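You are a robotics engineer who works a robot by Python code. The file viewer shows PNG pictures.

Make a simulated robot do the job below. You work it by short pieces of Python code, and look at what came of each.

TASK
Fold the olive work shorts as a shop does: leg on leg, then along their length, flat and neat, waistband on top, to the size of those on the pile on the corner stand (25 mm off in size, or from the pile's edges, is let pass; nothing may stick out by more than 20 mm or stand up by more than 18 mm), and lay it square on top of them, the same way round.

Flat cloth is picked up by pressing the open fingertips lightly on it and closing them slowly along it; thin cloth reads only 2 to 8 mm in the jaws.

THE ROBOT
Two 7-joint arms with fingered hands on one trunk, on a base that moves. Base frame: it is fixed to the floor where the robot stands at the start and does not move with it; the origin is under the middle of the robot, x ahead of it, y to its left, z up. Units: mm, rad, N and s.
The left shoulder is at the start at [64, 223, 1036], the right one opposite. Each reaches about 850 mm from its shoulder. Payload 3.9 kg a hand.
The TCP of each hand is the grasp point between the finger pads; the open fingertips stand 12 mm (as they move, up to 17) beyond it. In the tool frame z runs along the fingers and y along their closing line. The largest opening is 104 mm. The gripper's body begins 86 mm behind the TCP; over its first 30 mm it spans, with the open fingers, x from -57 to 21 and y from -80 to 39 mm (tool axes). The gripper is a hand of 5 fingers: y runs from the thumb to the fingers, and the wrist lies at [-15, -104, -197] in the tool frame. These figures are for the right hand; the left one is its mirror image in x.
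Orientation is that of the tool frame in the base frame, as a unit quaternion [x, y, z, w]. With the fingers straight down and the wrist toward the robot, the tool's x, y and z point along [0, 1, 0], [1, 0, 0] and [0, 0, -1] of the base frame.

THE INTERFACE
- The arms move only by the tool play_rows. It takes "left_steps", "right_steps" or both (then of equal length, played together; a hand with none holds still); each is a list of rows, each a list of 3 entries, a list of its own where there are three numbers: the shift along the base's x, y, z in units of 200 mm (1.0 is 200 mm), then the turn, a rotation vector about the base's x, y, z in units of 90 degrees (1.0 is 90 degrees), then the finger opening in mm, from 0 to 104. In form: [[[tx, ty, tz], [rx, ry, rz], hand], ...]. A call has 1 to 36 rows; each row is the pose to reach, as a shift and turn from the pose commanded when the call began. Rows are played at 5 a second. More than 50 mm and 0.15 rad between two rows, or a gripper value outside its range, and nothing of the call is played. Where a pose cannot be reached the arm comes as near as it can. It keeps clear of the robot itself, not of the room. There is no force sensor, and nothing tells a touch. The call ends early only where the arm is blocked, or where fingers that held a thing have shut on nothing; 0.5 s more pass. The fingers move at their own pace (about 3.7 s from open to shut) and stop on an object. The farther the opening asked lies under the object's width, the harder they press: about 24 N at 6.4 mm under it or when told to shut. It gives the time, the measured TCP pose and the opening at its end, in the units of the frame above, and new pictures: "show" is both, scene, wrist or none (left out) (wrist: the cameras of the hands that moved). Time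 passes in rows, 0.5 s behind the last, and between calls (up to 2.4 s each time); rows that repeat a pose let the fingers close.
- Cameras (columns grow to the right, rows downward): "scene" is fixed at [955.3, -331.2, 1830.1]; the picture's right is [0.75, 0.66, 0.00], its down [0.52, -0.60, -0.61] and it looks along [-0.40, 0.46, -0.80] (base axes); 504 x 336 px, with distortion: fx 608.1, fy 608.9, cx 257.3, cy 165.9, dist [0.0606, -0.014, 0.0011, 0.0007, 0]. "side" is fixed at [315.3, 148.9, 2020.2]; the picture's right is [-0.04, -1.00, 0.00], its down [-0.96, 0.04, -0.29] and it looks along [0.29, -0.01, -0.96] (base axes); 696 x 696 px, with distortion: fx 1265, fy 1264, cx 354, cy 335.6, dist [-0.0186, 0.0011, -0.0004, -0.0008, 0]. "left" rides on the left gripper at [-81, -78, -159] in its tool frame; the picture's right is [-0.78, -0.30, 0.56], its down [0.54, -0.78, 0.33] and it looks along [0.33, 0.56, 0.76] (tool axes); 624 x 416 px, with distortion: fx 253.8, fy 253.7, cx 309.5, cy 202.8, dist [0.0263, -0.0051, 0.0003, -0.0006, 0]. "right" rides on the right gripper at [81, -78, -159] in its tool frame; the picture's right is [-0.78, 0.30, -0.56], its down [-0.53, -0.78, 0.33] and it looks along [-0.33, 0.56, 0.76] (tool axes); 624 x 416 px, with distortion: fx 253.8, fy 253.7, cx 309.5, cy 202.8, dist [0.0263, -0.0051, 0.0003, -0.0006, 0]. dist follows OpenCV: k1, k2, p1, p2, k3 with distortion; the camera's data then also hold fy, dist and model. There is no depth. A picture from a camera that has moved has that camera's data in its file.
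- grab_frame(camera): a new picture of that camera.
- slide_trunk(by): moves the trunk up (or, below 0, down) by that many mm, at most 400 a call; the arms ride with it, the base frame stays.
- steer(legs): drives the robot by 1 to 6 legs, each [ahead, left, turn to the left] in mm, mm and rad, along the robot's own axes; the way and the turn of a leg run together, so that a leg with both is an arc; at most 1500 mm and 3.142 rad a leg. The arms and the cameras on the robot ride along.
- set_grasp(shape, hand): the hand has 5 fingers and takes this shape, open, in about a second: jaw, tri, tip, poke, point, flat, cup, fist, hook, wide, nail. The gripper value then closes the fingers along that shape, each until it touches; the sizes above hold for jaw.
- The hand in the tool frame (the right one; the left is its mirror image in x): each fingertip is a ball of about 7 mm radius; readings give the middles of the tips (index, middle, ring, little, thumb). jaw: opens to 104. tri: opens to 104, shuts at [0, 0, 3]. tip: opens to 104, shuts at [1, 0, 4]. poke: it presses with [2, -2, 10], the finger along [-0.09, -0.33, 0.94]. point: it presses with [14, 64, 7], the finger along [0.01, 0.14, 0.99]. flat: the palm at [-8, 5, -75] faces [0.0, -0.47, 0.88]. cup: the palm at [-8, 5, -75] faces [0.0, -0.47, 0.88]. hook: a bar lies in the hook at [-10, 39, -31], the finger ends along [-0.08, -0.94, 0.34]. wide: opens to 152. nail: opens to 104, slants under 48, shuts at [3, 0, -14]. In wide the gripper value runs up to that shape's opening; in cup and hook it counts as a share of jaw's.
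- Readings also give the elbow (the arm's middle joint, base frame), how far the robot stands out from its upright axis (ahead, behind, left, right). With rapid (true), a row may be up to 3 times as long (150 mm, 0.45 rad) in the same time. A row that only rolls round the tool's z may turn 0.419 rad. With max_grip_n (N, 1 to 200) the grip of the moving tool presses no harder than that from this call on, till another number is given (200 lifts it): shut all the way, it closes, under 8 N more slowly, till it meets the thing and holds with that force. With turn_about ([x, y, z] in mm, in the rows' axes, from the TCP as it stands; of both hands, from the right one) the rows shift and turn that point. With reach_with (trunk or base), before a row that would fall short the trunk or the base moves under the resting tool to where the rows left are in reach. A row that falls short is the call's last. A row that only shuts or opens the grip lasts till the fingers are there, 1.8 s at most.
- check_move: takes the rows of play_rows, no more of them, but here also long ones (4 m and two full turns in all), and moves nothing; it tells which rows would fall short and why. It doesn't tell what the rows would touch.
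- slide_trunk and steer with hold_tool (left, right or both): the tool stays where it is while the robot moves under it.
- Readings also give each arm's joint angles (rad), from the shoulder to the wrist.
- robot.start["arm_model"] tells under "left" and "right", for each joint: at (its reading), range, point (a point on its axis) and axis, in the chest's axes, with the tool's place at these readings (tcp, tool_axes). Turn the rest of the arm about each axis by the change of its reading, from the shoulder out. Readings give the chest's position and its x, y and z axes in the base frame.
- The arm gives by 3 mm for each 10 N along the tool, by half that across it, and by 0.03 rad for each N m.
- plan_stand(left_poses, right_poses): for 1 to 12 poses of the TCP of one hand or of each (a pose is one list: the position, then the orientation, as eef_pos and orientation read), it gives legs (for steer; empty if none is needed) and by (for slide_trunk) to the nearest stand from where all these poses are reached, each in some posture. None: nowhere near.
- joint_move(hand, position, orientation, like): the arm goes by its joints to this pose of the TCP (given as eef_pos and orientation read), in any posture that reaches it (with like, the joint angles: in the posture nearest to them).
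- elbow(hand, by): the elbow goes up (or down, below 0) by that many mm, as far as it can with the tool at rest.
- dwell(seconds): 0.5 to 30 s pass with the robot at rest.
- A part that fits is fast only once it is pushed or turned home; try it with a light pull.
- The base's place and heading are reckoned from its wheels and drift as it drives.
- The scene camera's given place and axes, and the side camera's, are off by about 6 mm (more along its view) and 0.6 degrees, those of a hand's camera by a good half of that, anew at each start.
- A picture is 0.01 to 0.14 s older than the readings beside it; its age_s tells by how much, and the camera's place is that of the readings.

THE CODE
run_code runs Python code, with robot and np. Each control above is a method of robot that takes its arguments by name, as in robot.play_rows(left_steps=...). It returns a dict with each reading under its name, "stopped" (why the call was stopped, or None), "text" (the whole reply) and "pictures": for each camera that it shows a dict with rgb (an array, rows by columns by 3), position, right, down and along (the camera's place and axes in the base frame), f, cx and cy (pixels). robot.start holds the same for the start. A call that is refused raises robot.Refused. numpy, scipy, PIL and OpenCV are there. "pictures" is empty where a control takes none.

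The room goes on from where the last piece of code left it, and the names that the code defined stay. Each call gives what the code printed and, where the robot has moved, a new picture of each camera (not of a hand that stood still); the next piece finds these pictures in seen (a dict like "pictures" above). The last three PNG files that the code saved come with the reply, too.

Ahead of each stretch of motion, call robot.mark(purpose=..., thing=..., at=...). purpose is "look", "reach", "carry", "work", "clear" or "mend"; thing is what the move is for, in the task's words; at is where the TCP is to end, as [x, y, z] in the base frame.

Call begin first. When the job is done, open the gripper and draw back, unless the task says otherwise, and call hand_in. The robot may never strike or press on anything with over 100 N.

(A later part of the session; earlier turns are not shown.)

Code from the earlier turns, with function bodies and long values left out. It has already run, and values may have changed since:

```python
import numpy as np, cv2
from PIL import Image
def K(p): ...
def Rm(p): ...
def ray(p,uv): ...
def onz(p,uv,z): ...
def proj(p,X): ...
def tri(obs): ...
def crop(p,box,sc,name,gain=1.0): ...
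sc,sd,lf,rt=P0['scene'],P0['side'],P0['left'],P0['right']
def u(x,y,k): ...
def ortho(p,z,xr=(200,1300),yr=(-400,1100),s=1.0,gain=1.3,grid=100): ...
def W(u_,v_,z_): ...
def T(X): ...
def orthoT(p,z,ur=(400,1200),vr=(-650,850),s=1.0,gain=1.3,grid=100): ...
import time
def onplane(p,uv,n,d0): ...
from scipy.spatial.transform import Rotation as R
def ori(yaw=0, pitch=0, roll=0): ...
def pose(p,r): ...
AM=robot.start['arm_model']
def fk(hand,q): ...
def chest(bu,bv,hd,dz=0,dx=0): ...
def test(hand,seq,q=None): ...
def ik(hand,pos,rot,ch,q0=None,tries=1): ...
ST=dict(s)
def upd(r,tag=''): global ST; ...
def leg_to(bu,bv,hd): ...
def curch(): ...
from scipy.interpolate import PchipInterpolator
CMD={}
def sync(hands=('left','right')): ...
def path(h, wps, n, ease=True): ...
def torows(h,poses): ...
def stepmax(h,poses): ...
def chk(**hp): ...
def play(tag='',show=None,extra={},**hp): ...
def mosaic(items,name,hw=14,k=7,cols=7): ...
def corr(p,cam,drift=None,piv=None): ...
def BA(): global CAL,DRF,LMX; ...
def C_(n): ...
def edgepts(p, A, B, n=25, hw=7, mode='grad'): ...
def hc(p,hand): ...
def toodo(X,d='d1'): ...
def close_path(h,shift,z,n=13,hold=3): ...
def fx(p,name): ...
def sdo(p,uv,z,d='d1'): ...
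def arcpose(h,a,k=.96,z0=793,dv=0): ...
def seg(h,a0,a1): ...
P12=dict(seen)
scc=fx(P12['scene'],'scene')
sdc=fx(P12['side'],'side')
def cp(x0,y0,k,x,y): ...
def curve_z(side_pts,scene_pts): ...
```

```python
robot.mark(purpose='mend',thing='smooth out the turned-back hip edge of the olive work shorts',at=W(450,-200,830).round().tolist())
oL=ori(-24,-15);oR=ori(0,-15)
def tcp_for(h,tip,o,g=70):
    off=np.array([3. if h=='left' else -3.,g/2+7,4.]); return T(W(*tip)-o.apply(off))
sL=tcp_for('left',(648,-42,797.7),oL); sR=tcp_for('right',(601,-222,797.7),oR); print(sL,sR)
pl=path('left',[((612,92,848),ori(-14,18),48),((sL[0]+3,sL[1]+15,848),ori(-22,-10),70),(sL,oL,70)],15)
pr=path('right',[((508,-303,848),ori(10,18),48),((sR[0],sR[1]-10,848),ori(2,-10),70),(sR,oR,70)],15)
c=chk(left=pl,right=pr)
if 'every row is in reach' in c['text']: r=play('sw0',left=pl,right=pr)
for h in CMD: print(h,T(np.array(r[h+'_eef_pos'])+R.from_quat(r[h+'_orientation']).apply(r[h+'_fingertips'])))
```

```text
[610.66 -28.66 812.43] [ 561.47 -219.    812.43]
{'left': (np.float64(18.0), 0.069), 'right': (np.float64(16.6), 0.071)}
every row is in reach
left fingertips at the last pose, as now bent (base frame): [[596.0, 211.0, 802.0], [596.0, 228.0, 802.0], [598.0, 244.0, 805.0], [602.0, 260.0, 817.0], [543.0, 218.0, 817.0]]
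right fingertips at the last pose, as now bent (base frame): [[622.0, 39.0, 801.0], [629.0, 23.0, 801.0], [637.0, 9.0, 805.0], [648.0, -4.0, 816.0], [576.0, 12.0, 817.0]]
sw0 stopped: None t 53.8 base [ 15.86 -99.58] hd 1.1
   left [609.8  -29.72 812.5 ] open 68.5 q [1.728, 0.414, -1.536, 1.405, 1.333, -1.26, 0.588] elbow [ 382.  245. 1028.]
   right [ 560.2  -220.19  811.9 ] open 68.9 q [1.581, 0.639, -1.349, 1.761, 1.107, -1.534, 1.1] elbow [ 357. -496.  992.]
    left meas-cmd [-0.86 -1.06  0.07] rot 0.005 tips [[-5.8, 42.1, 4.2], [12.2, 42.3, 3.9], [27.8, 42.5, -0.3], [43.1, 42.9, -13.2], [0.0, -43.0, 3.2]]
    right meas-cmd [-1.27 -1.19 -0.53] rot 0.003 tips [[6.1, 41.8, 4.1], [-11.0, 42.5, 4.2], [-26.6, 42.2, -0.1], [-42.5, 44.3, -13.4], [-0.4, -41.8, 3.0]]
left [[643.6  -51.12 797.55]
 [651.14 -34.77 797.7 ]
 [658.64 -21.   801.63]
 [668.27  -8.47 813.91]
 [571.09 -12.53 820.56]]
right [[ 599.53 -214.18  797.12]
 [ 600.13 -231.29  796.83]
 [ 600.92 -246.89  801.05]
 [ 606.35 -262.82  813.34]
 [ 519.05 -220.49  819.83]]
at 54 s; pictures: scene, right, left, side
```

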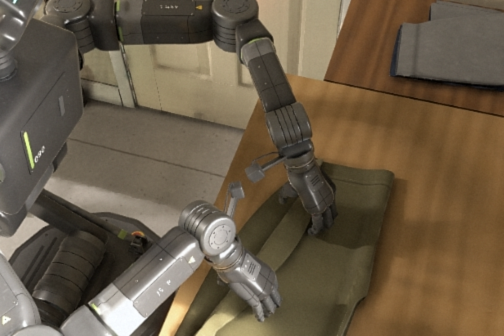

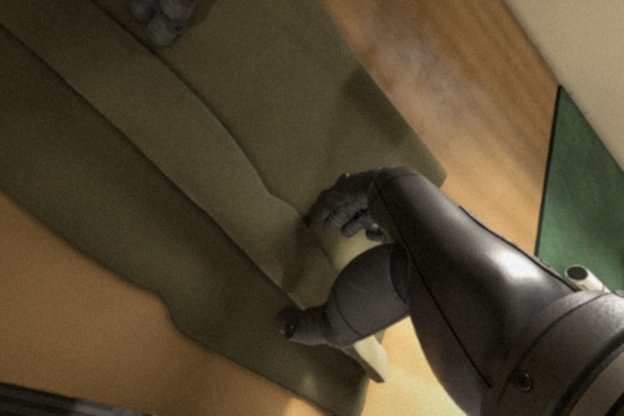

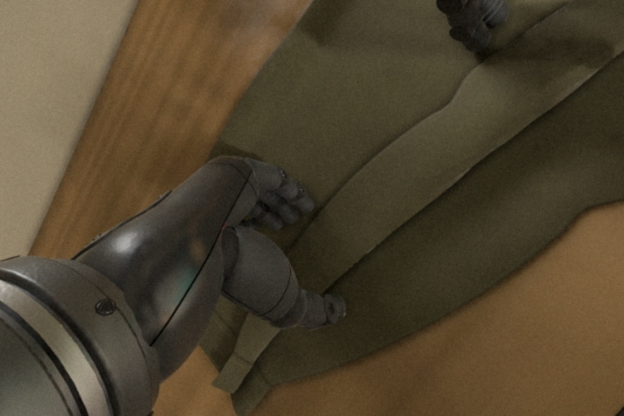

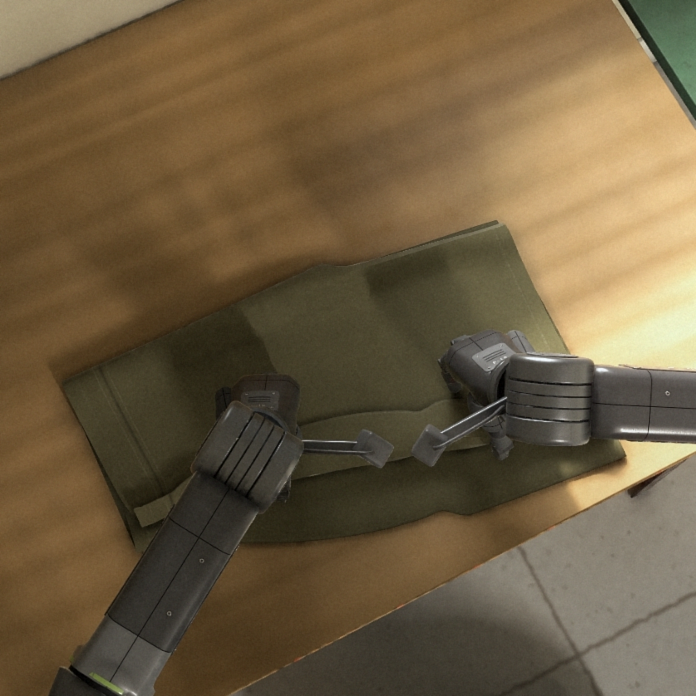

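```python
d=np.array([-0.985,0.17,0])
pl=path('left',[(sL+d*30,None,None),(sL+d*58+[0,0,2],None,None)],8)
pr=path('right',[(sR+d*30,None,None),(sR+d*58+[0,0,2],None,None)],8)
c=chk(left=pl,right=pr)
if 'every row is in reach' in c['text']: r=play('sw1',left=pl,right=pr)
```

```text
{'left': (np.float64(9.2), 0.0), 'right': (np.float64(9.2), 0.0)}
every row is in reach
left fingertips at the last pose, as now bent (base frame): [[554.0, 197.0, 800.0], [554.0, 215.0, 800.0], [555.0, 231.0, 804.0], [560.0, 246.0, 816.0], [472.0, 204.0, 823.0]]
right fingertips at the last pose, as now bent (base frame): [[579.0, 31.0, 800.0], [586.0, 15.0, 800.0], [594.0, 1.0, 803.0], [605.0, -12.0, 815.0], [508.0, -7.0, 822.0]]
sw1 stopped: None t 56.5 base [ 15.86 -99.58] hd 1.1
   left [553.29 -19.44 814.5 ] open 68.5 q [1.744, 0.536, -1.56, 1.684, 1.302, -1.283, 0.75] elbow [ 365.  280. 1033.]
   right [ 503.78 -209.95  813.8 ] open 69.0 q [1.571, 0.682, -1.358, 1.977, 1.105, -1.6, 1.26] elbow [ 349. -507.  992.]
    left meas-cmd [-0.24 -0.64  0.07] rot 0.005 tips [[-5.8, 42.1, 4.2], [12.2, 42.3, 3.9], [27.8, 42.5, -0.3], [43.1, 42.9, -13.2], [0.0, -43.0, 3.2]]
    right meas-cmd [-0.55 -0.81 -0.63] rot 0.003 tips [[6.1, 41.8, 4.1], [-11.0, 42.5, 4.2], [-26.6, 42.2, -0.1], [-42.5, 44.3, -13.4], [-0.4, -41.8, 3.0]]
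at 57 s; pictures: scene, right, left, side
```

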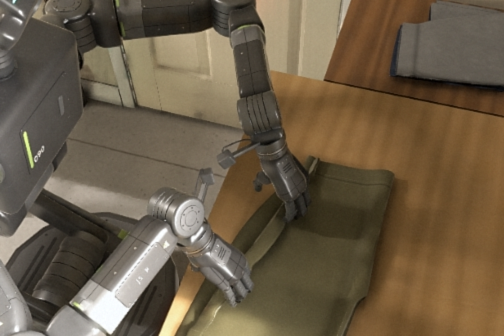

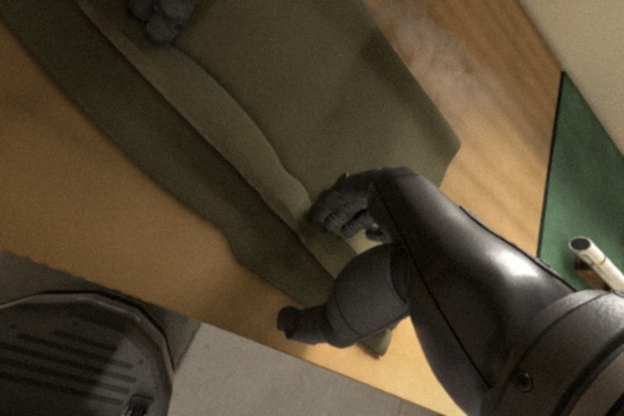

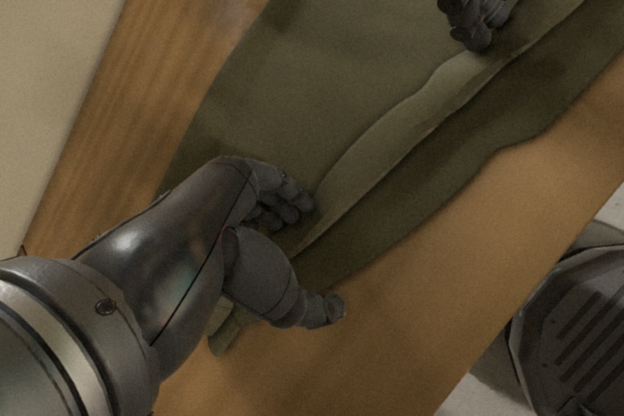

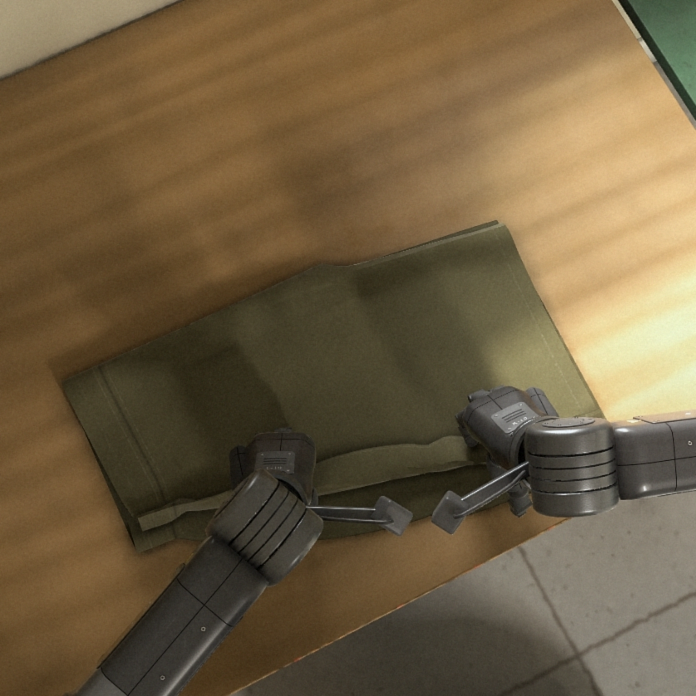

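```python
pl=path('left',[(sL+d*95+[0,0,3.5],None,None),(sL+d*125+[0,0,6],None,None),(sL+d*145+[0,0,22],None,None)],11)
pr=path('right',[(sR+d*95+[0,0,4],None,None),(sR+d*125+[0,0,7],None,None),(sR+d*145+[0,0,22],None,None)],11)
c=chk(left=pl,right=pr)
if 'every row is in reach' in c['text']: r=play('sw2',left=pl,right=pr)
```

```text
{'left': (np.float64(11.2), 0.0), 'right': (np.float64(11.1), 0.0)}
every row is in reach
left fingertips at the last pose, as now bent (base frame): [[470.0, 177.0, 820.0], [470.0, 195.0, 820.0], [471.0, 211.0, 824.0], [476.0, 225.0, 836.0], [388.0, 183.0, 843.0]]
right fingertips at the last pose, as now bent (base frame): [[495.0, 10.0, 820.0], [502.0, -6.0, 820.0], [509.0, -20.0, 823.0], [520.0, -32.0, 835.0], [423.0, -28.0, 842.0]]
sw2 stopped: None t 59.2 base [ 15.86 -99.58] hd 1.1
   left [467.22  -4.64 834.1 ] open 68.8 q [1.791, 0.675, -1.552, 2.04, 1.3, -1.37, 0.96] elbow [ 340.  319. 1045.]
   right [ 418.21 -195.26  834.1 ] open 69.1 q [1.592, 0.684, -1.33, 2.267, 1.166, -1.747, 1.515] elbow [ 350. -508.  997.]
    left meas-cmd [-0.62 -0.63 -0.33] rot 0.004 tips [[-5.8, 42.1, 4.2], [11.3, 41.7, 4.2], [27.8, 42.5, -0.3], [43.1, 42.9, -13.2], [0.0, -43.0, 3.2]]
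    right meas-cmd [-0.44 -0.91 -0.33] rot 0.004 tips [[6.1, 41.8, 4.1], [-11.0, 42.5, 4.2], [-27.0, 42.6, 0.6], [-42.5, 44.3, -13.4], [-0.4, -41.8, 3.0]]
at 59 s; pictures: scene, right, left, side
```

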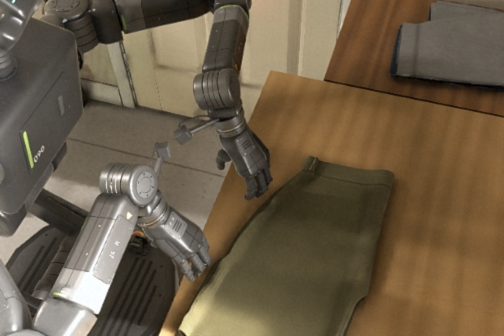

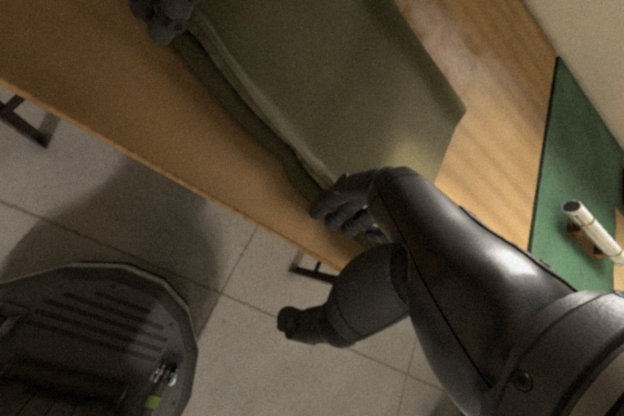

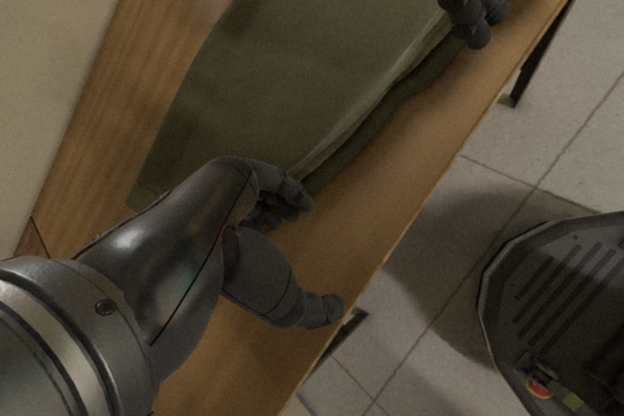

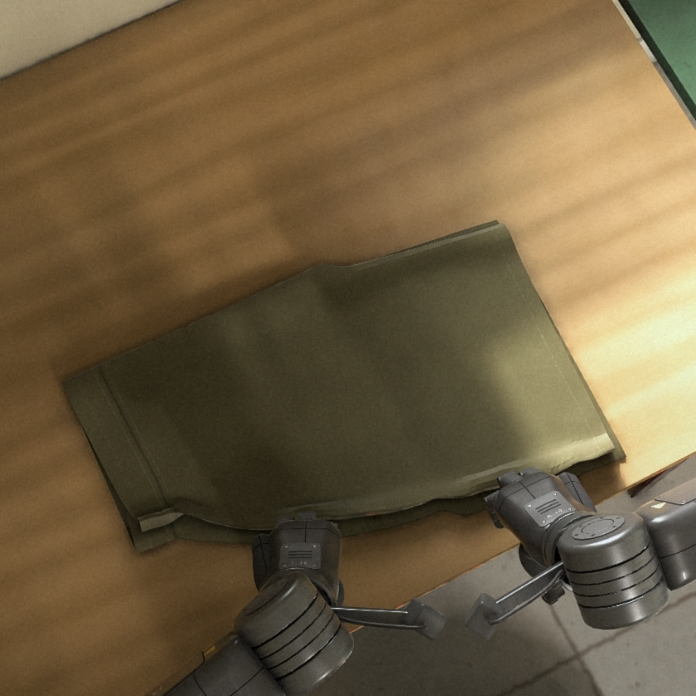

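```python
P13=dict(seen)
Image.fromarray(orthoT(fx(P13['side'],'side'),792,(400,850),(-450,200),2.2,2.0,50)).save('a.png')
crop(P13['scene'],(160,140,410,336),6,'b.png',1.9)
crop(P13['right'],(120,0,420,260),4,'c.png',2.4)
```

```text
at 59 s; pictures: a.png, b.png, c.png
```

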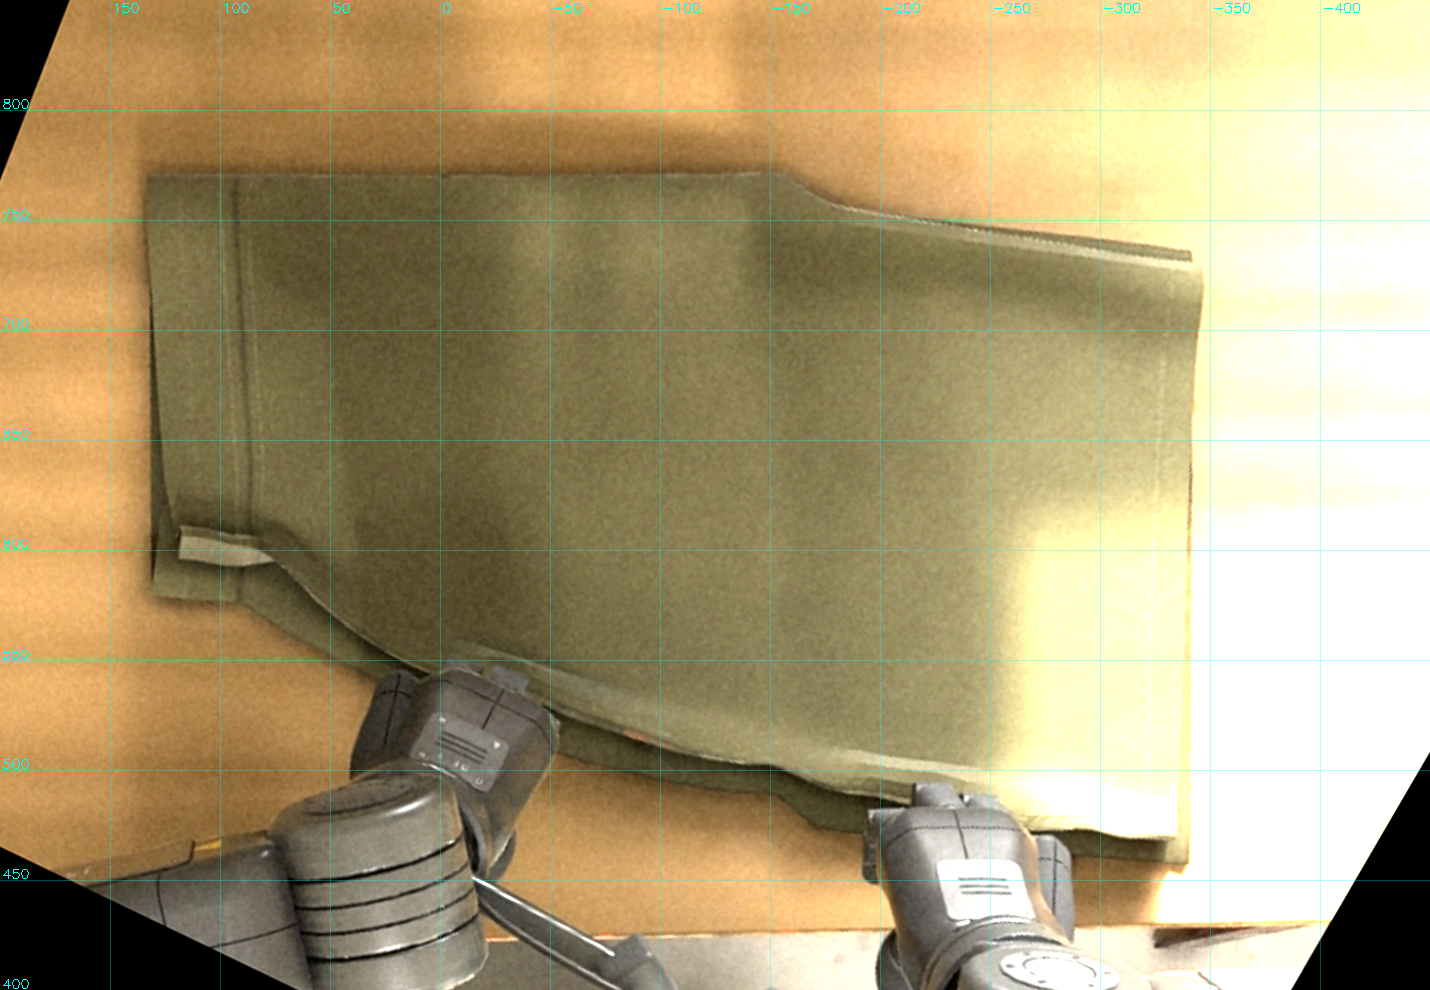

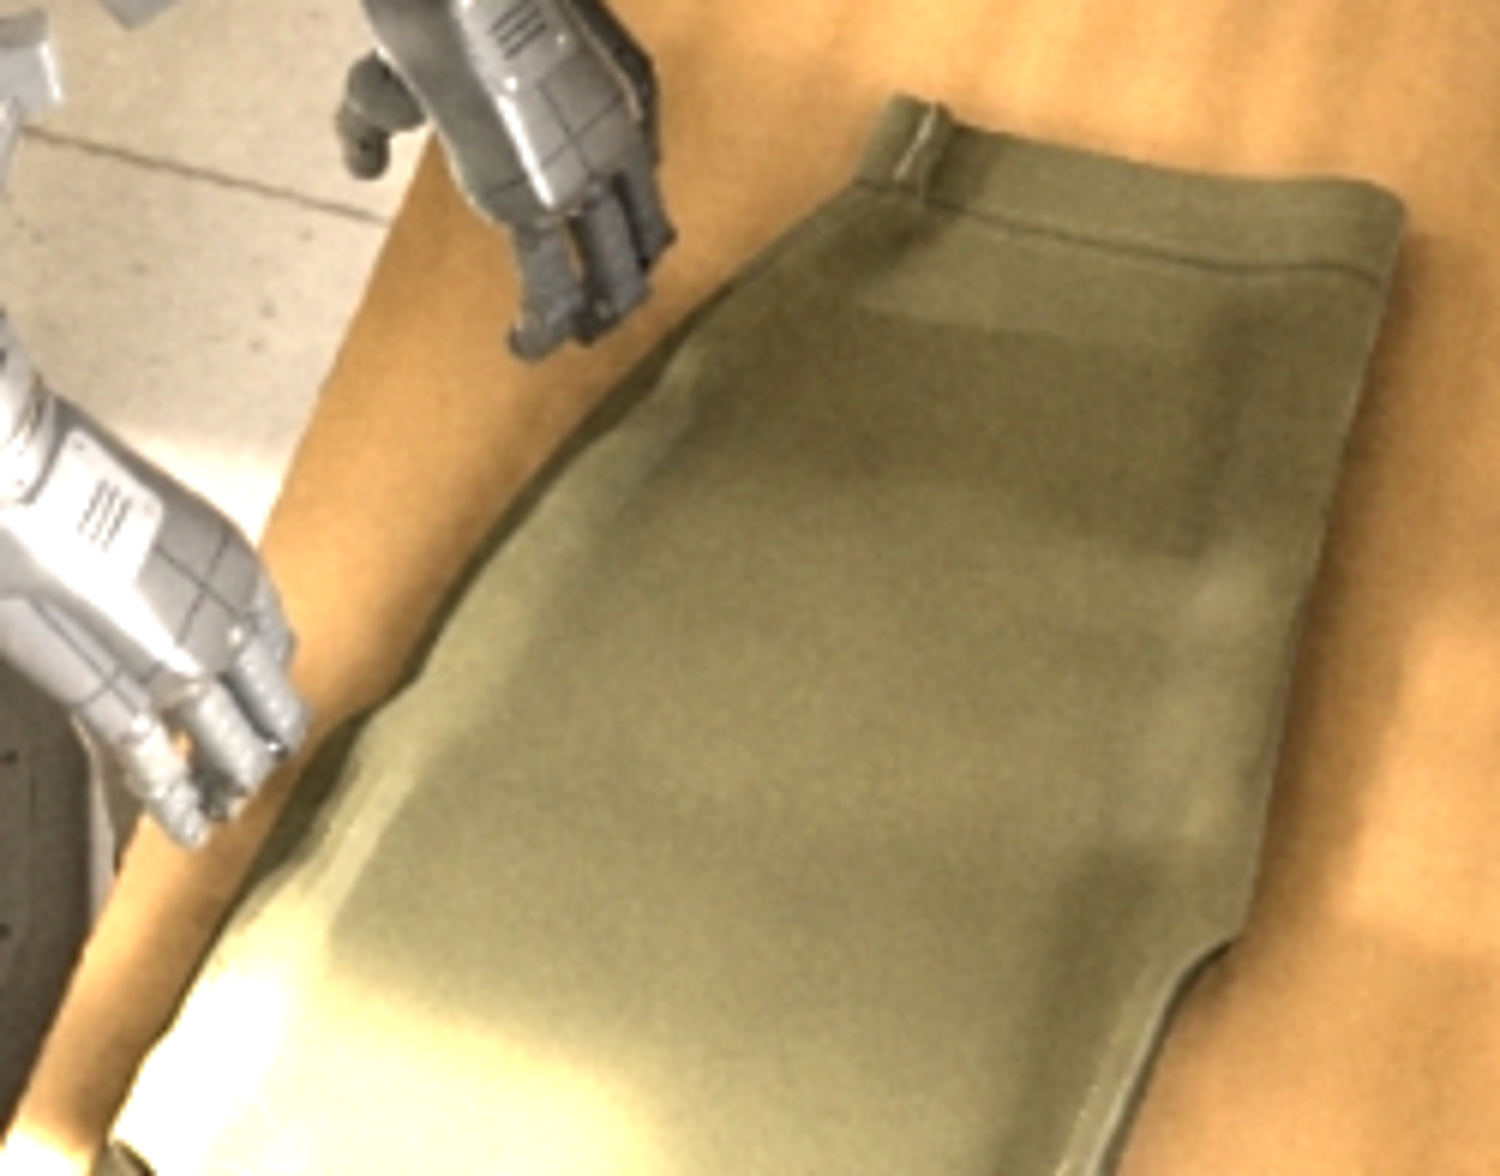

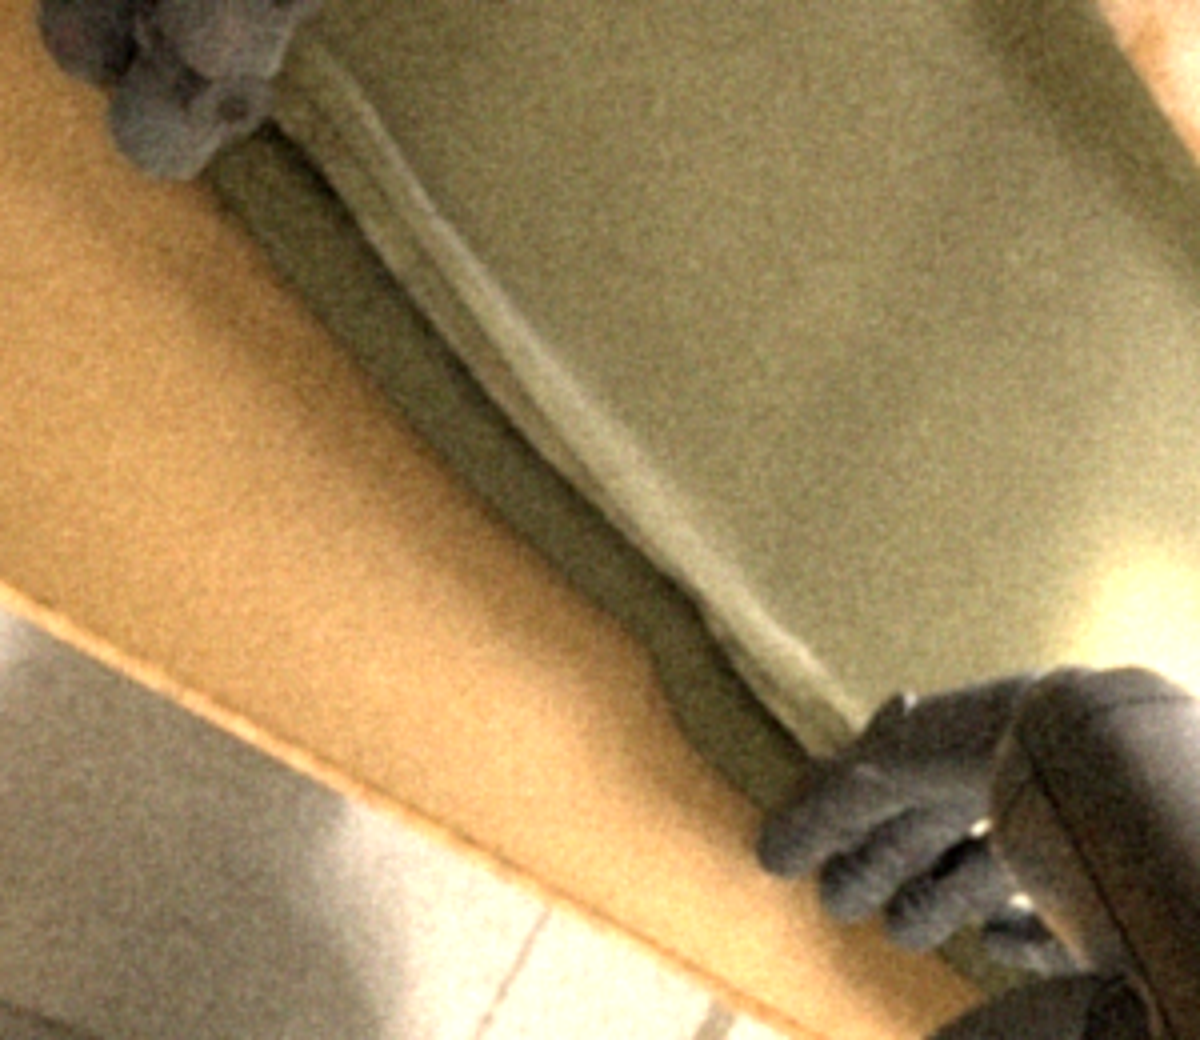

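```python
a=orthoT(C_('l1'),803,(650,1050),(380,800),2.4,2.4,50)
b=orthoT(fx(P13['scene'],'scene'),803,(650,1050),(380,800),2.4,1.8,50)
Image.fromarray(np.hstack([a,b])).save('a.png')
a=orthoT(C_('l0'),803,(650,1050),(380,800),2.4,2.0,50)
b=orthoT(fx(P13['scene'],'scene'),780,(650,1050),(380,800),2.4,1.8,50)
Image.fromarray(np.hstack([a,b])).save('b.png')
```

```text
at 59 s; pictures: none, as the robot has not moved
```

View /workdir/runs/start0/a.png

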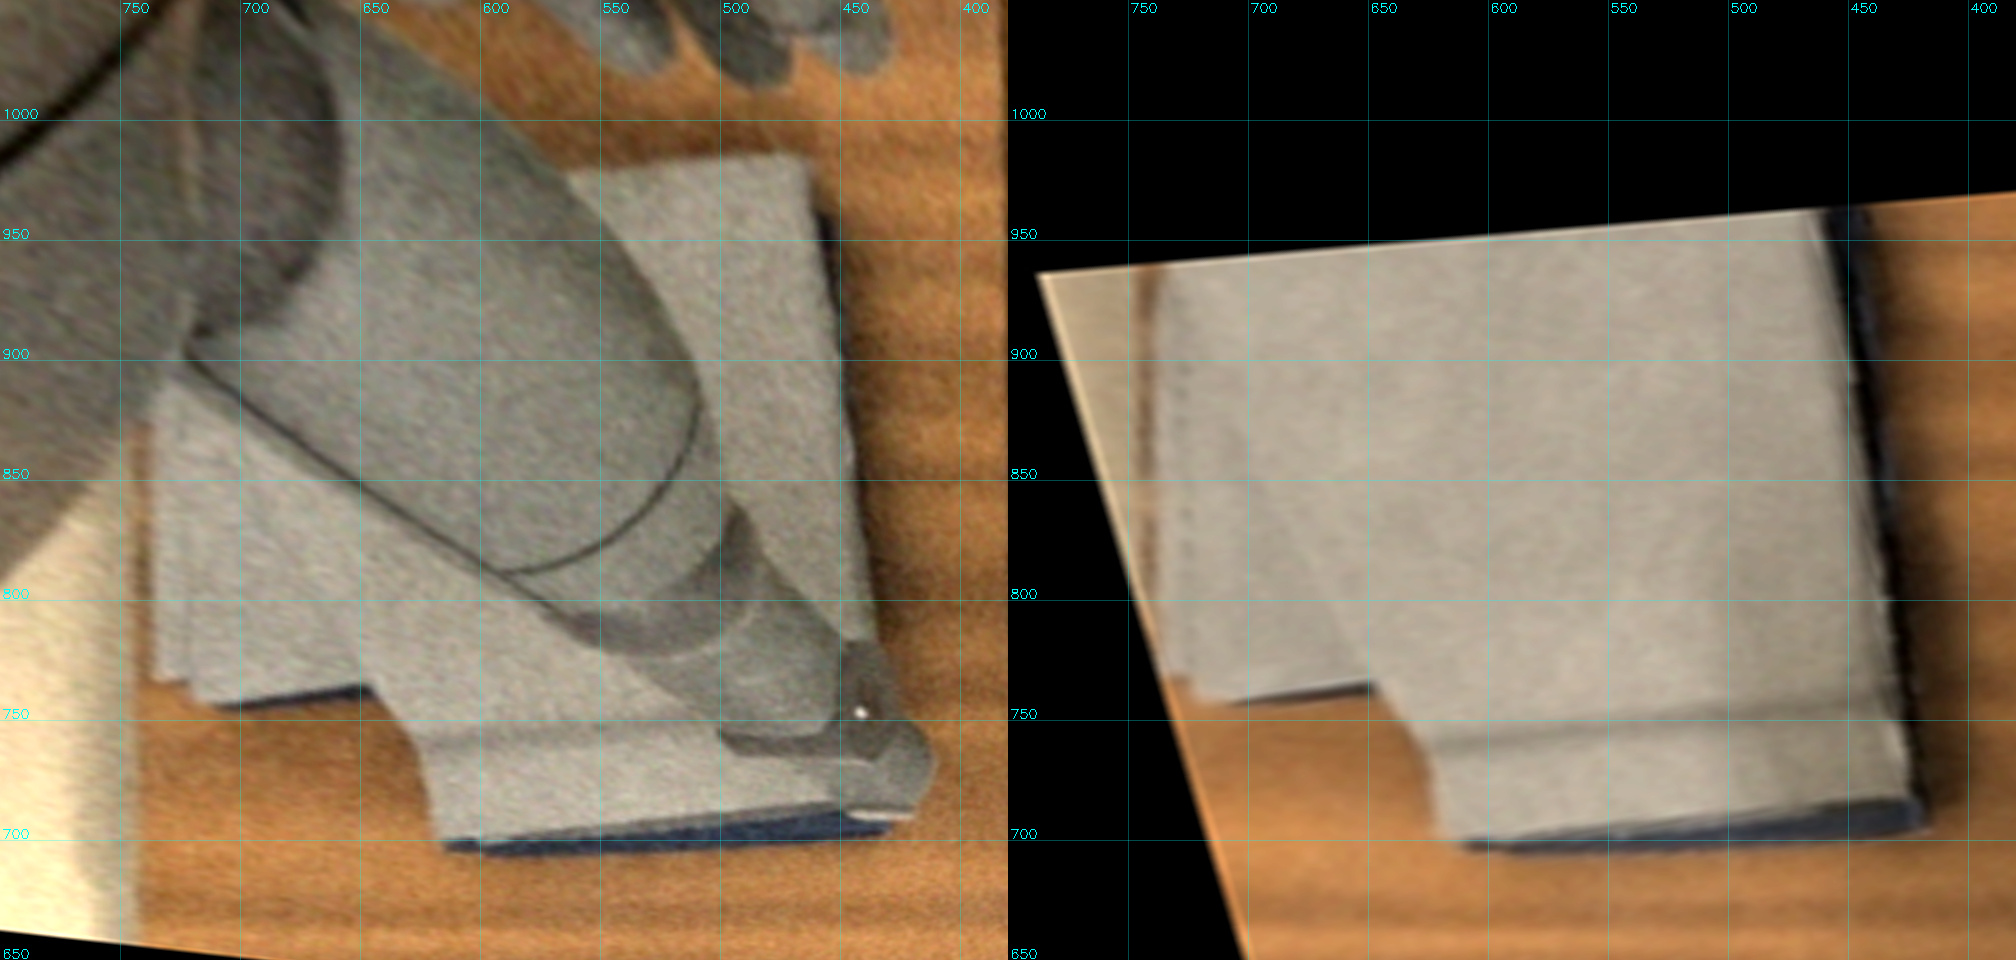

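View /workdir/runs/start0/b.png

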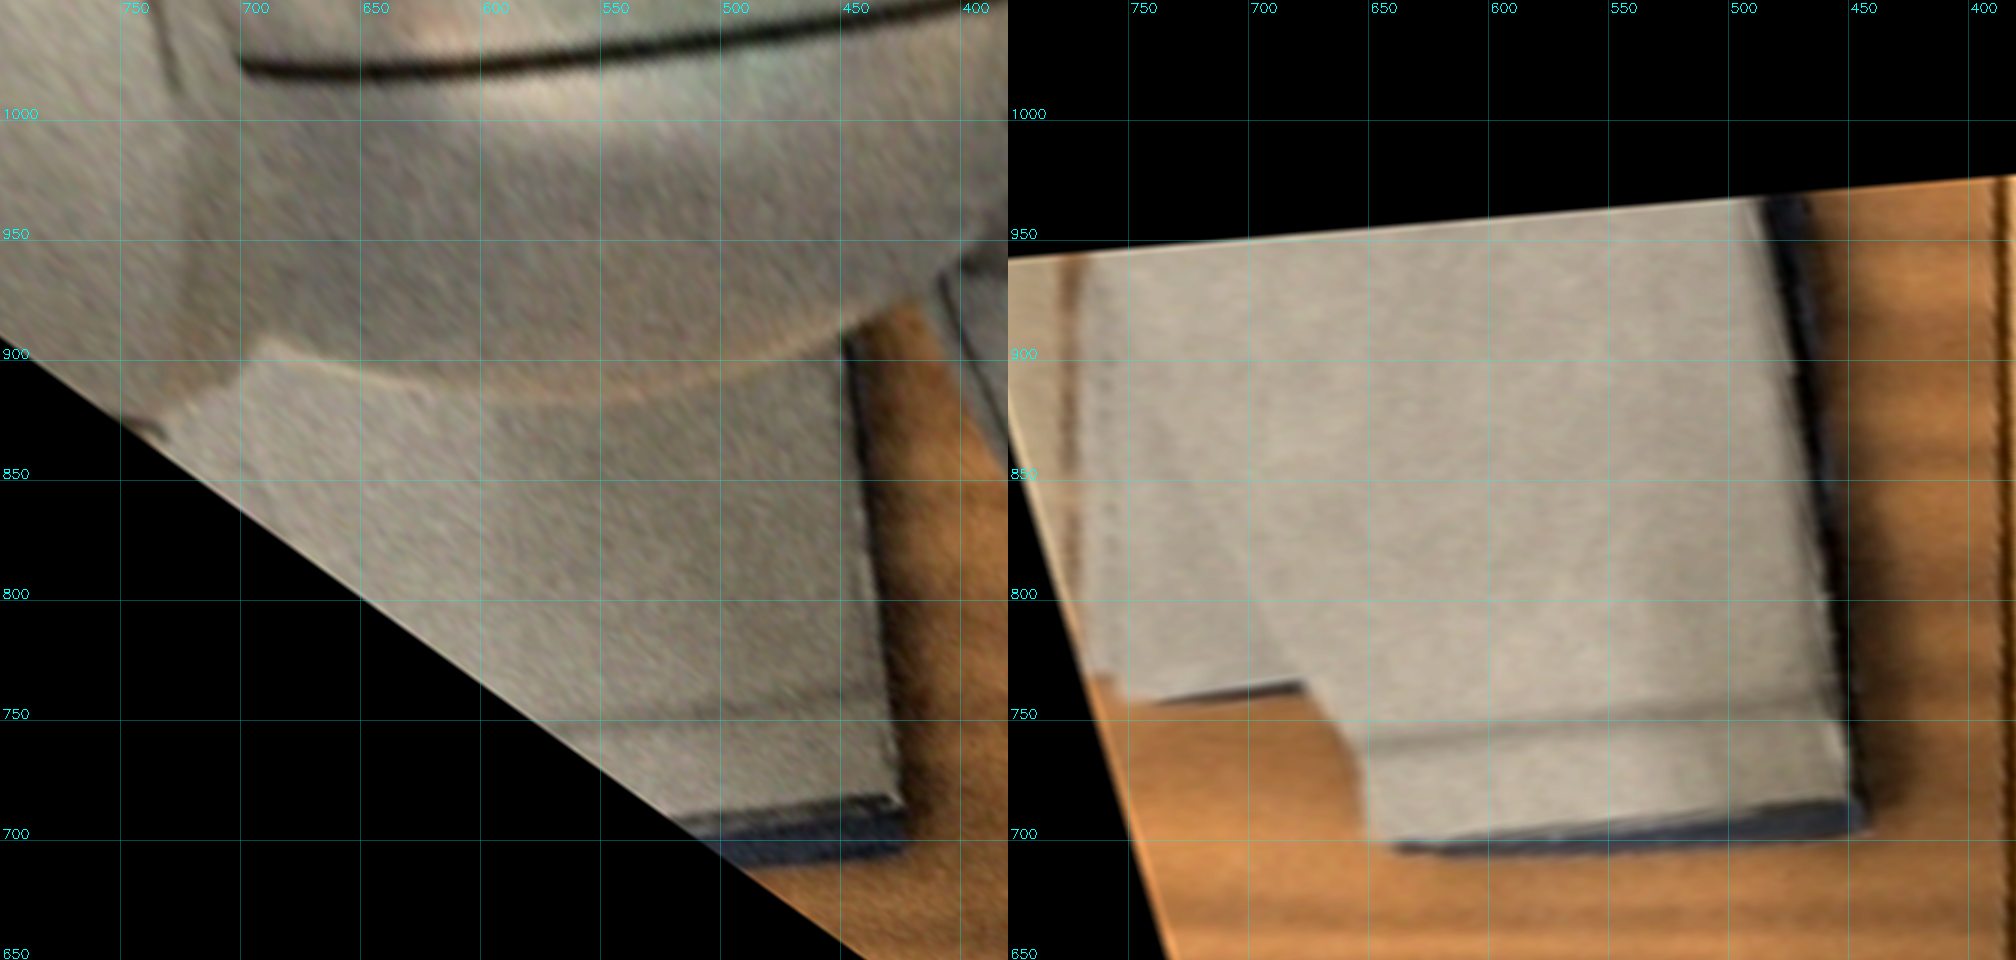

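```python
crop(P13['right'],(0,60,340,416),3,'a.png',2.2)
crop(P13['left'],(300,60,624,416),3,'b.png',2.4)
```

```text
at 59 s; pictures: a.png, b.png
```

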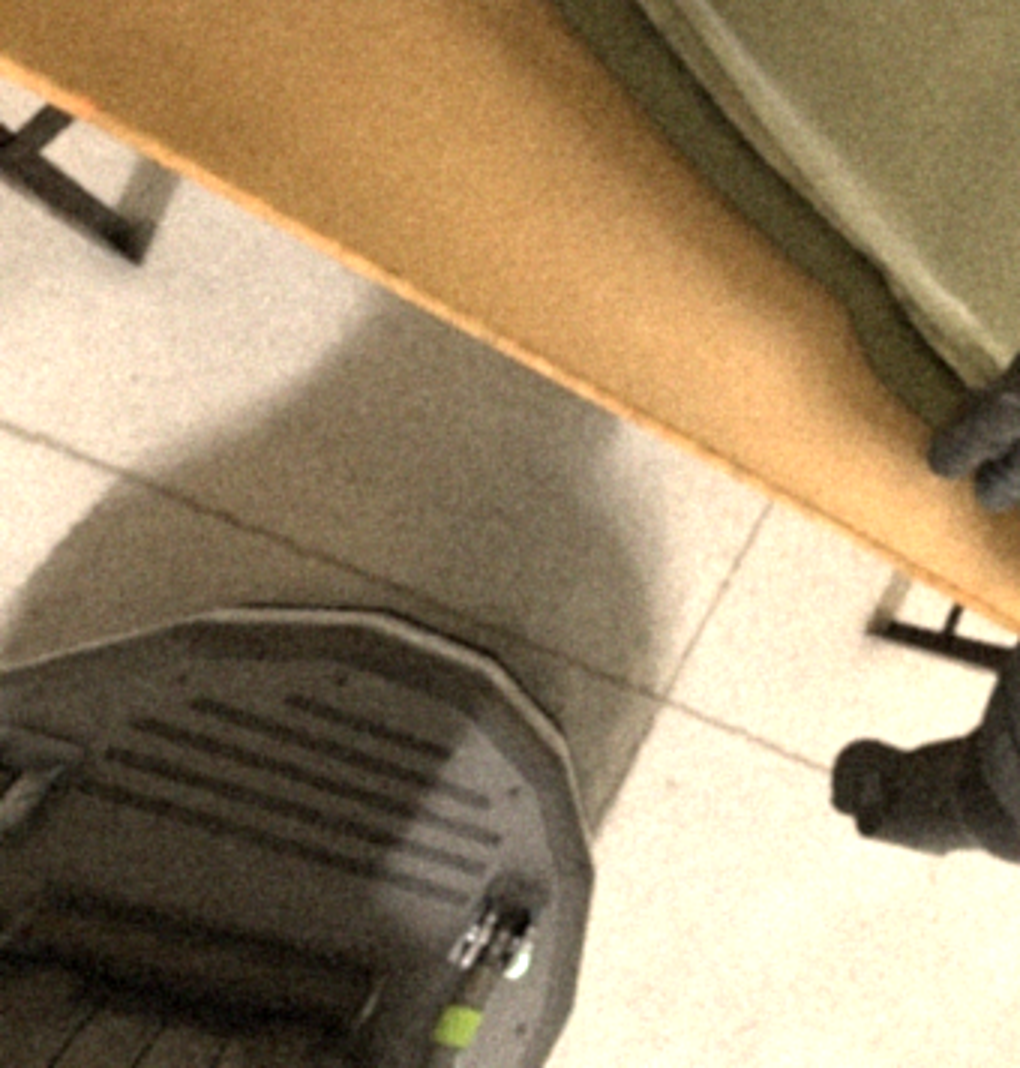

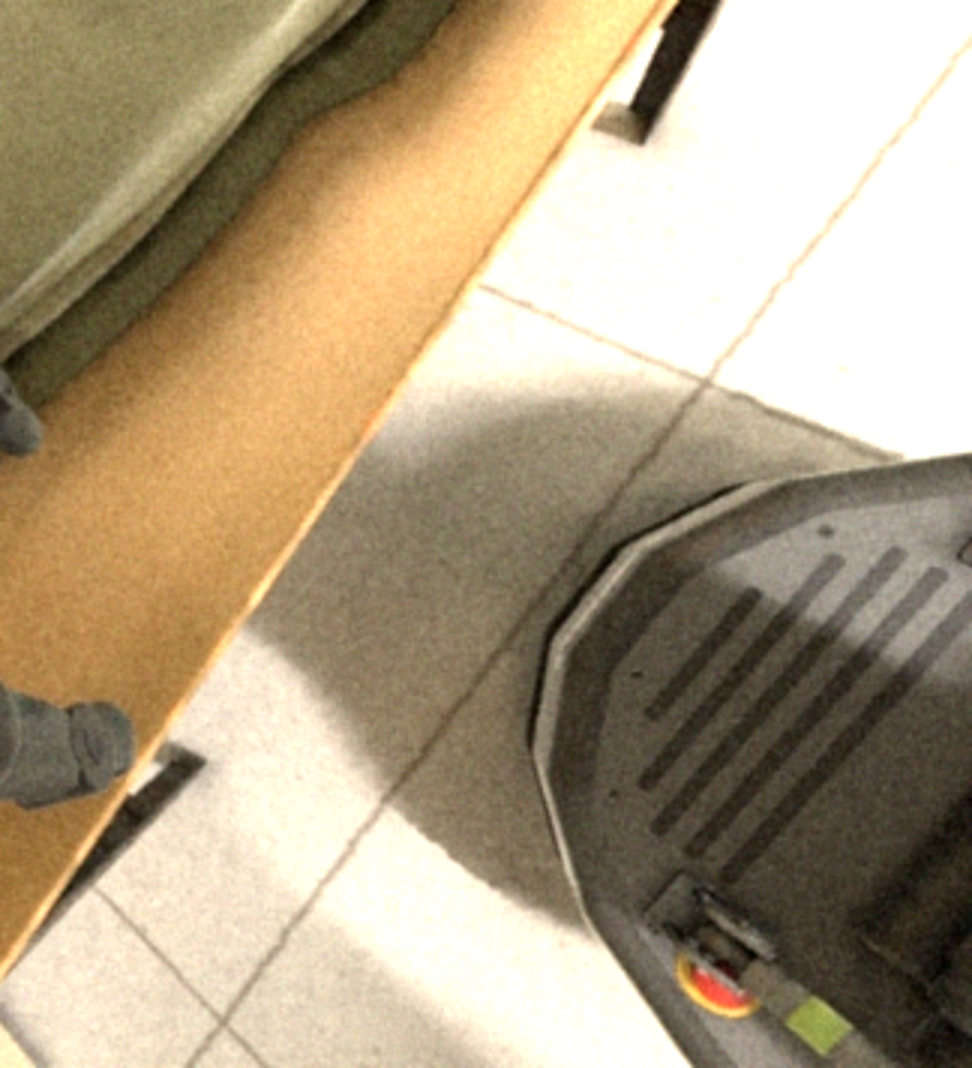

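```python
rc=hc(P13['right'],'right');lc=hc(P13['left'],'left')
print('feet',T(onz(rc,[cp(0,60,3,137,263),cp(0,60,3,868,632)],0)),T(onz(lc,[cp(300,60,3,205,762),cp(300,60,3,643,145)],0)))
b=T([*ST['robot x, y, heading'][:2],0])
for z in (200,260,320):
    a=T(onz(rc,[cp(0,60,3,*p) for p in((0,668),(215,610),(375,612),(490,655),(562,735),(592,870),(572,1000))],z))-b
    c=T(onz(lc,[cp(300,60,3,*p) for p in((960,455),(750,482),(622,545),(550,635),(533,750),(583,915),(690,1066))],z))-b
    print(z,[(int(p[0]),int(p[1])) for p in a],[(int(p[0]),int(p[1])) for p in c])
for name,L,Rr in [('p30',[pose((950,700,815),ori(20,30))],[pose((968,510,815),ori(40,30))]),
   ('p45',[pose((950,690,815),ori(20,45))],[pose((968,510,815),ori(40,45))]),
   ('p0',[pose((950,690,815),ori(20,0))],[pose((968,510,815),ori(40,0))])]:
    r=robot.plan_stand(left_poses=L,right_poses=Rr); print(name,r['text'])
```

```text
feet [[ 448.06  325.1     0.  ]
 [ 472.79 -548.6     0.  ]] [[ 438.16  330.32    0.  ]
 [ 465.74 -537.27    0.  ]]
200 [(134, 223), (217, 144), (260, 52), (265, -43), (229, -134), (139, -220), (44, -263)] [(142, -216), (224, -133), (261, -42), (259, 53), (217, 142), (123, 227), (21, 266)]
260 [(152, 206), (228, 133), (268, 47), (273, -40), (239, -125), (156, -205), (68, -244)] [(160, -197), (236, -121), (270, -36), (268, 51), (229, 134), (142, 213), (48, 249)]
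320 [(169, 188), (240, 121), (276, 43), (280, -38), (250, -116), (173, -190), (92, -225)] [(178, -179), (247, -108), (279, -30), (277, 50), (241, 126), (162, 199), (75, 232)]
p30 legs: [[150.0, 600.0, 0.0]]
by: -100.0
p45 legs: [[150.0, 525.0, 0.0], [0.0, 0.0, 0.262]]
by: -100.0
p0 legs: None
by: None
at 59 s; pictures: scene, side
```

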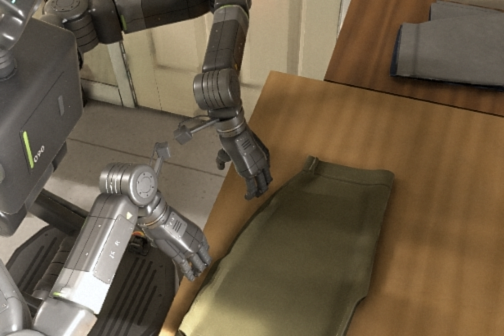

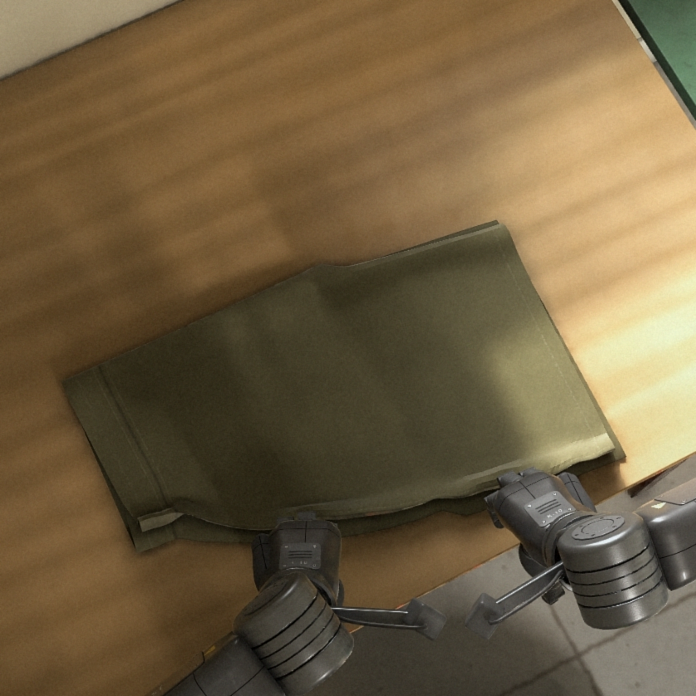

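```python
print('bucket',T(onz(rt,u(1040,930,2.5),0)),T(onz(rt,u(985,880,2.5),100)))
qL=np.array(ST['left_joint angles']);qR=np.array(ST['right_joint angles'])
QN=np.array([1.6,0.6,-1.4,1.7,0.8,-1.2,1.0])
def margin(hand,q):
    lo,hi=np.array(AM[hand]['range']).T; return float(np.min(np.minimum(q-lo,hi-q)))
def evalstand(st,stage):
    out=[]
    for hand,p,o in stage:
        e,q,el,wr=ik(hand,W(*p),ori(*o),chest(*st),QN)
        out.append((e,margin(hand,q),q,el))
    return out
def search(stage,us,vs,hds):
    res=[]
    for bu in us:
        for bv in vs:
            if np.hypot(bu-460,bv-343)<315 or np.hypot(bu-480,bv+560)<315: continue
            for hd in hds:
                o=evalstand((bu,bv,hd),stage)
                if max(x[0] for x in o)<1: res.append((min(x[1] for x in o),bu,bv,hd,o))
    res.sort(key=lambda r:-r[0]); 
    for r in res[:6]: print('%.2f'%r[0],r[1:4],[np.round(x[2],1).tolist() for x in r[4]])
    return res
t0=time.time()
print('pick2');s1=search([('left',(612,110,795),(55,0)),('right',(748,110,795),(100,0))],(100,180,260),(-100,-200,-300),(15,30,45,60))
print('place2');s2=search([('left',(612,-400,820),(60,30)),('right',(748,-400,820),(100,30))],(80,160),(-500,-600,-700,-800),(0,15,30,45))
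print('pickup');s3=search([('left',(535,-170,800),(70,0)),('right',(735,-170,800),(95,0))],(80,160,220),(-300,-400,-500,-600),(15,30,45,60))
print(time.time()-t0)
```

```text
bucket [  -76.8  -1756.34     0.  ] [   76.12 -1457.63   100.  ]
pick2
0.53 (180, -300, 45) [[1.7, 0.2, -1.6, 1.5, 0.8, -1.5, 1.5], [1.5, 0.4, -1.1, 0.9, 1.4, -1.1, -0.5]]
0.49 (260, -300, 45) [[1.7, 0.4, -1.7, 1.8, 0.9, -1.5, 1.7], [1.5, 0.4, -1.2, 1.3, 1.4, -1.1, -0.2]]
0.47 (260, -300, 60) [[1.7, 0.1, -1.6, 1.6, 0.8, -1.5, 1.5], [1.4, 0.9, -1.2, 1.6, 1.4, -1.0, -0.0]]
0.43 (260, -200, 45) [[1.9, 0.2, -1.8, 1.9, 1.0, -1.6, 2.0], [1.4, 0.8, -1.2, 1.7, 1.4, -1.0, -0.1]]
0.42 (180, -200, 30) [[1.9, 0.3, -1.8, 1.8, 1.0, -1.6, 2.0], [1.5, 0.3, -1.1, 1.0, 1.5, -1.2, -0.6]]
0.42 (180, -200, 45) [[1.8, 0.0, -1.7, 1.6, 0.9, -1.6, 1.8], [1.4, 0.7, -1.1, 1.4, 1.5, -1.1, -0.4]]
place2
0.31 (160, -800, 45) [[1.7, 0.1, -1.8, 1.6, 0.4, -1.7, 1.9], [1.2, 0.5, -0.7, 1.2, 1.7, -0.9, -0.9]]
0.27 (80, -800, 45) [[1.6, -0.1, -1.6, 1.2, 0.2, -1.6, 1.7], [1.3, 0.4, -0.5, 0.6, 1.7, -1.1, -1.2]]
0.25 (80, -700, 30) [[1.9, -0.1, -2.0, 1.5, 0.7, -1.8, 2.1], [1.4, 0.2, -0.6, 0.5, 1.7, -1.2, -1.3]]
0.24 (160, -800, 30) [[1.9, 0.3, -2.0, 1.9, 0.6, -1.8, 2.2], [1.3, 0.1, -0.7, 0.7, 1.6, -1.0, -1.1]]
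0.21 (160, -700, 30) [[2.0, -0.0, -2.2, 1.8, 0.9, -1.8, 2.4], [1.2, 0.4, -0.7, 1.1, 1.7, -1.0, -0.9]]
0.19 (160, -700, 45) [[1.8, -0.2, -1.9, 1.6, 0.6, -1.8, 2.1], [1.0, 0.8, -0.6, 1.5, 1.8, -0.9, -0.8]]
pickup
0.44 (160, -600, 45) [[1.8, 0.3, -1.8, 1.6, 1.0, -1.6, 1.9], [1.5, 0.3, -1.1, 0.9, 1.4, -1.1, -0.5]]
0.40 (160, -500, 45) [[1.9, 0.1, -1.9, 1.7, 1.1, -1.6, 2.1], [1.4, 0.7, -1.1, 1.3, 1.5, -1.1, -0.3]]
0.36 (80, -400, 30) [[2.0, -0.0, -1.9, 1.6, 1.3, -1.6, 2.3], [1.5, 0.4, -1.0, 0.9, 1.5, -1.3, -0.8]]
0.36 (160, -500, 30) [[2.0, 0.4, -1.9, 2.0, 1.2, -1.6, 2.3], [1.5, 0.2, -1.1, 0.9, 1.4, -1.2, -0.5]]
0.36 (160, -400, 30) [[2.1, 0.1, -2.0, 1.9, 1.3, -1.6, 2.5], [1.4, 0.5, -1.1, 1.3, 1.5, -1.2, -0.4]]
0.34 (80, -300, 15) [[2.1, -0.0, -2.0, 1.7, 1.5, -1.7, 2.6], [1.5, 0.2, -1.0, 0.7, 1.5, -1.3, -1.0]]
7.12114405632019
at 59 s; pictures: none, as the robot has not moved
```

```python
robot.mark(purpose='mend',thing='smooth the curled waistband corner of the olive work shorts',at=W(525,100,813).round().tolist())
oL=ori(-5,-15)
a=tcp_for('left',(632,96,798.3),oL); print(a)
d=np.array([-0.995,0.1,0])
pl=path('left',[((a[0]-40,a[1]-30,852),ori(-10,-15),70),((a[0]+2,a[1],838),oL,70),(a,oL,70)],11)
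CM0={h:dict(CMD[h]) for h in CMD}
CMD['left']=dict(p=pl[-1][0],r=pl[-1][1],g=70.)
pl2=path('left',[(a+d*55,None,None),(a+d*72+[0,0,4],None,None),(a+d*85+[0,0,45],None,None)],12)
CMD['left']=CM0['left']
pl=pl+pl2
pr=path('right',[((480,-230,900),ori(15,0),50)],12); pr=pr+[pr[-1]]*(len(pl)-len(pr))
c=chk(left=pl,right=pr)
if 'every row is in reach' in c['text']: r=play('lip',left=pl,right=pr)
```

```text
[592.36  96.46 813.03]
{'left': (np.float64(25.8), 0.045), 'right': (np.float64(10.3), 0.039)}
every row is in reach
left fingertips at the last pose, as now bent (base frame): [[463.0, 306.0, 843.0], [457.0, 322.0, 843.0], [453.0, 338.0, 847.0], [452.0, 354.0, 860.0], [383.0, 285.0, 866.0]]
right fingertips at the last pose, as now bent (base frame): [[561.0, 11.0, 896.0], [571.0, -2.0, 896.0], [582.0, -14.0, 900.0], [593.0, -26.0, 913.0], [499.0, -46.0, 897.0]]
lip stopped: None t 64.3 base [ 15.86 -99.58] hd 1.1
   left [507.31 104.11 858.2 ] open 68.9 q [1.824, 0.902, -1.518, 1.963, 1.333, -1.433, 0.965] elbow [ 290.  374. 1051.]
   right [ 479.43 -230.96  899.7 ] open 50.9 q [1.655, 0.881, -1.215, 2.255, 1.117, -1.522, 1.072] elbow [ 310. -557. 1020.]
    left meas-cmd [-0.47 -0.85  0.17] rot 0.005 tips [[-5.8, 42.1, 4.2], [11.3, 41.7, 4.2], [27.8, 42.5, -0.3], [43.1, 42.9, -13.2], [0.0, -43.0, 3.2]]
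    right meas-cmd [-0.57 -0.96 -0.3 ] rot 0.002 tips [[6.4, 31.5, 3.4], [-11.1, 33.6, 3.8], [-26.6, 33.4, -0.6], [-42.8, 33.9, -11.9], [-0.4, -32.8, 3.8]]
at 64 s; pictures: scene, right, left, side
```

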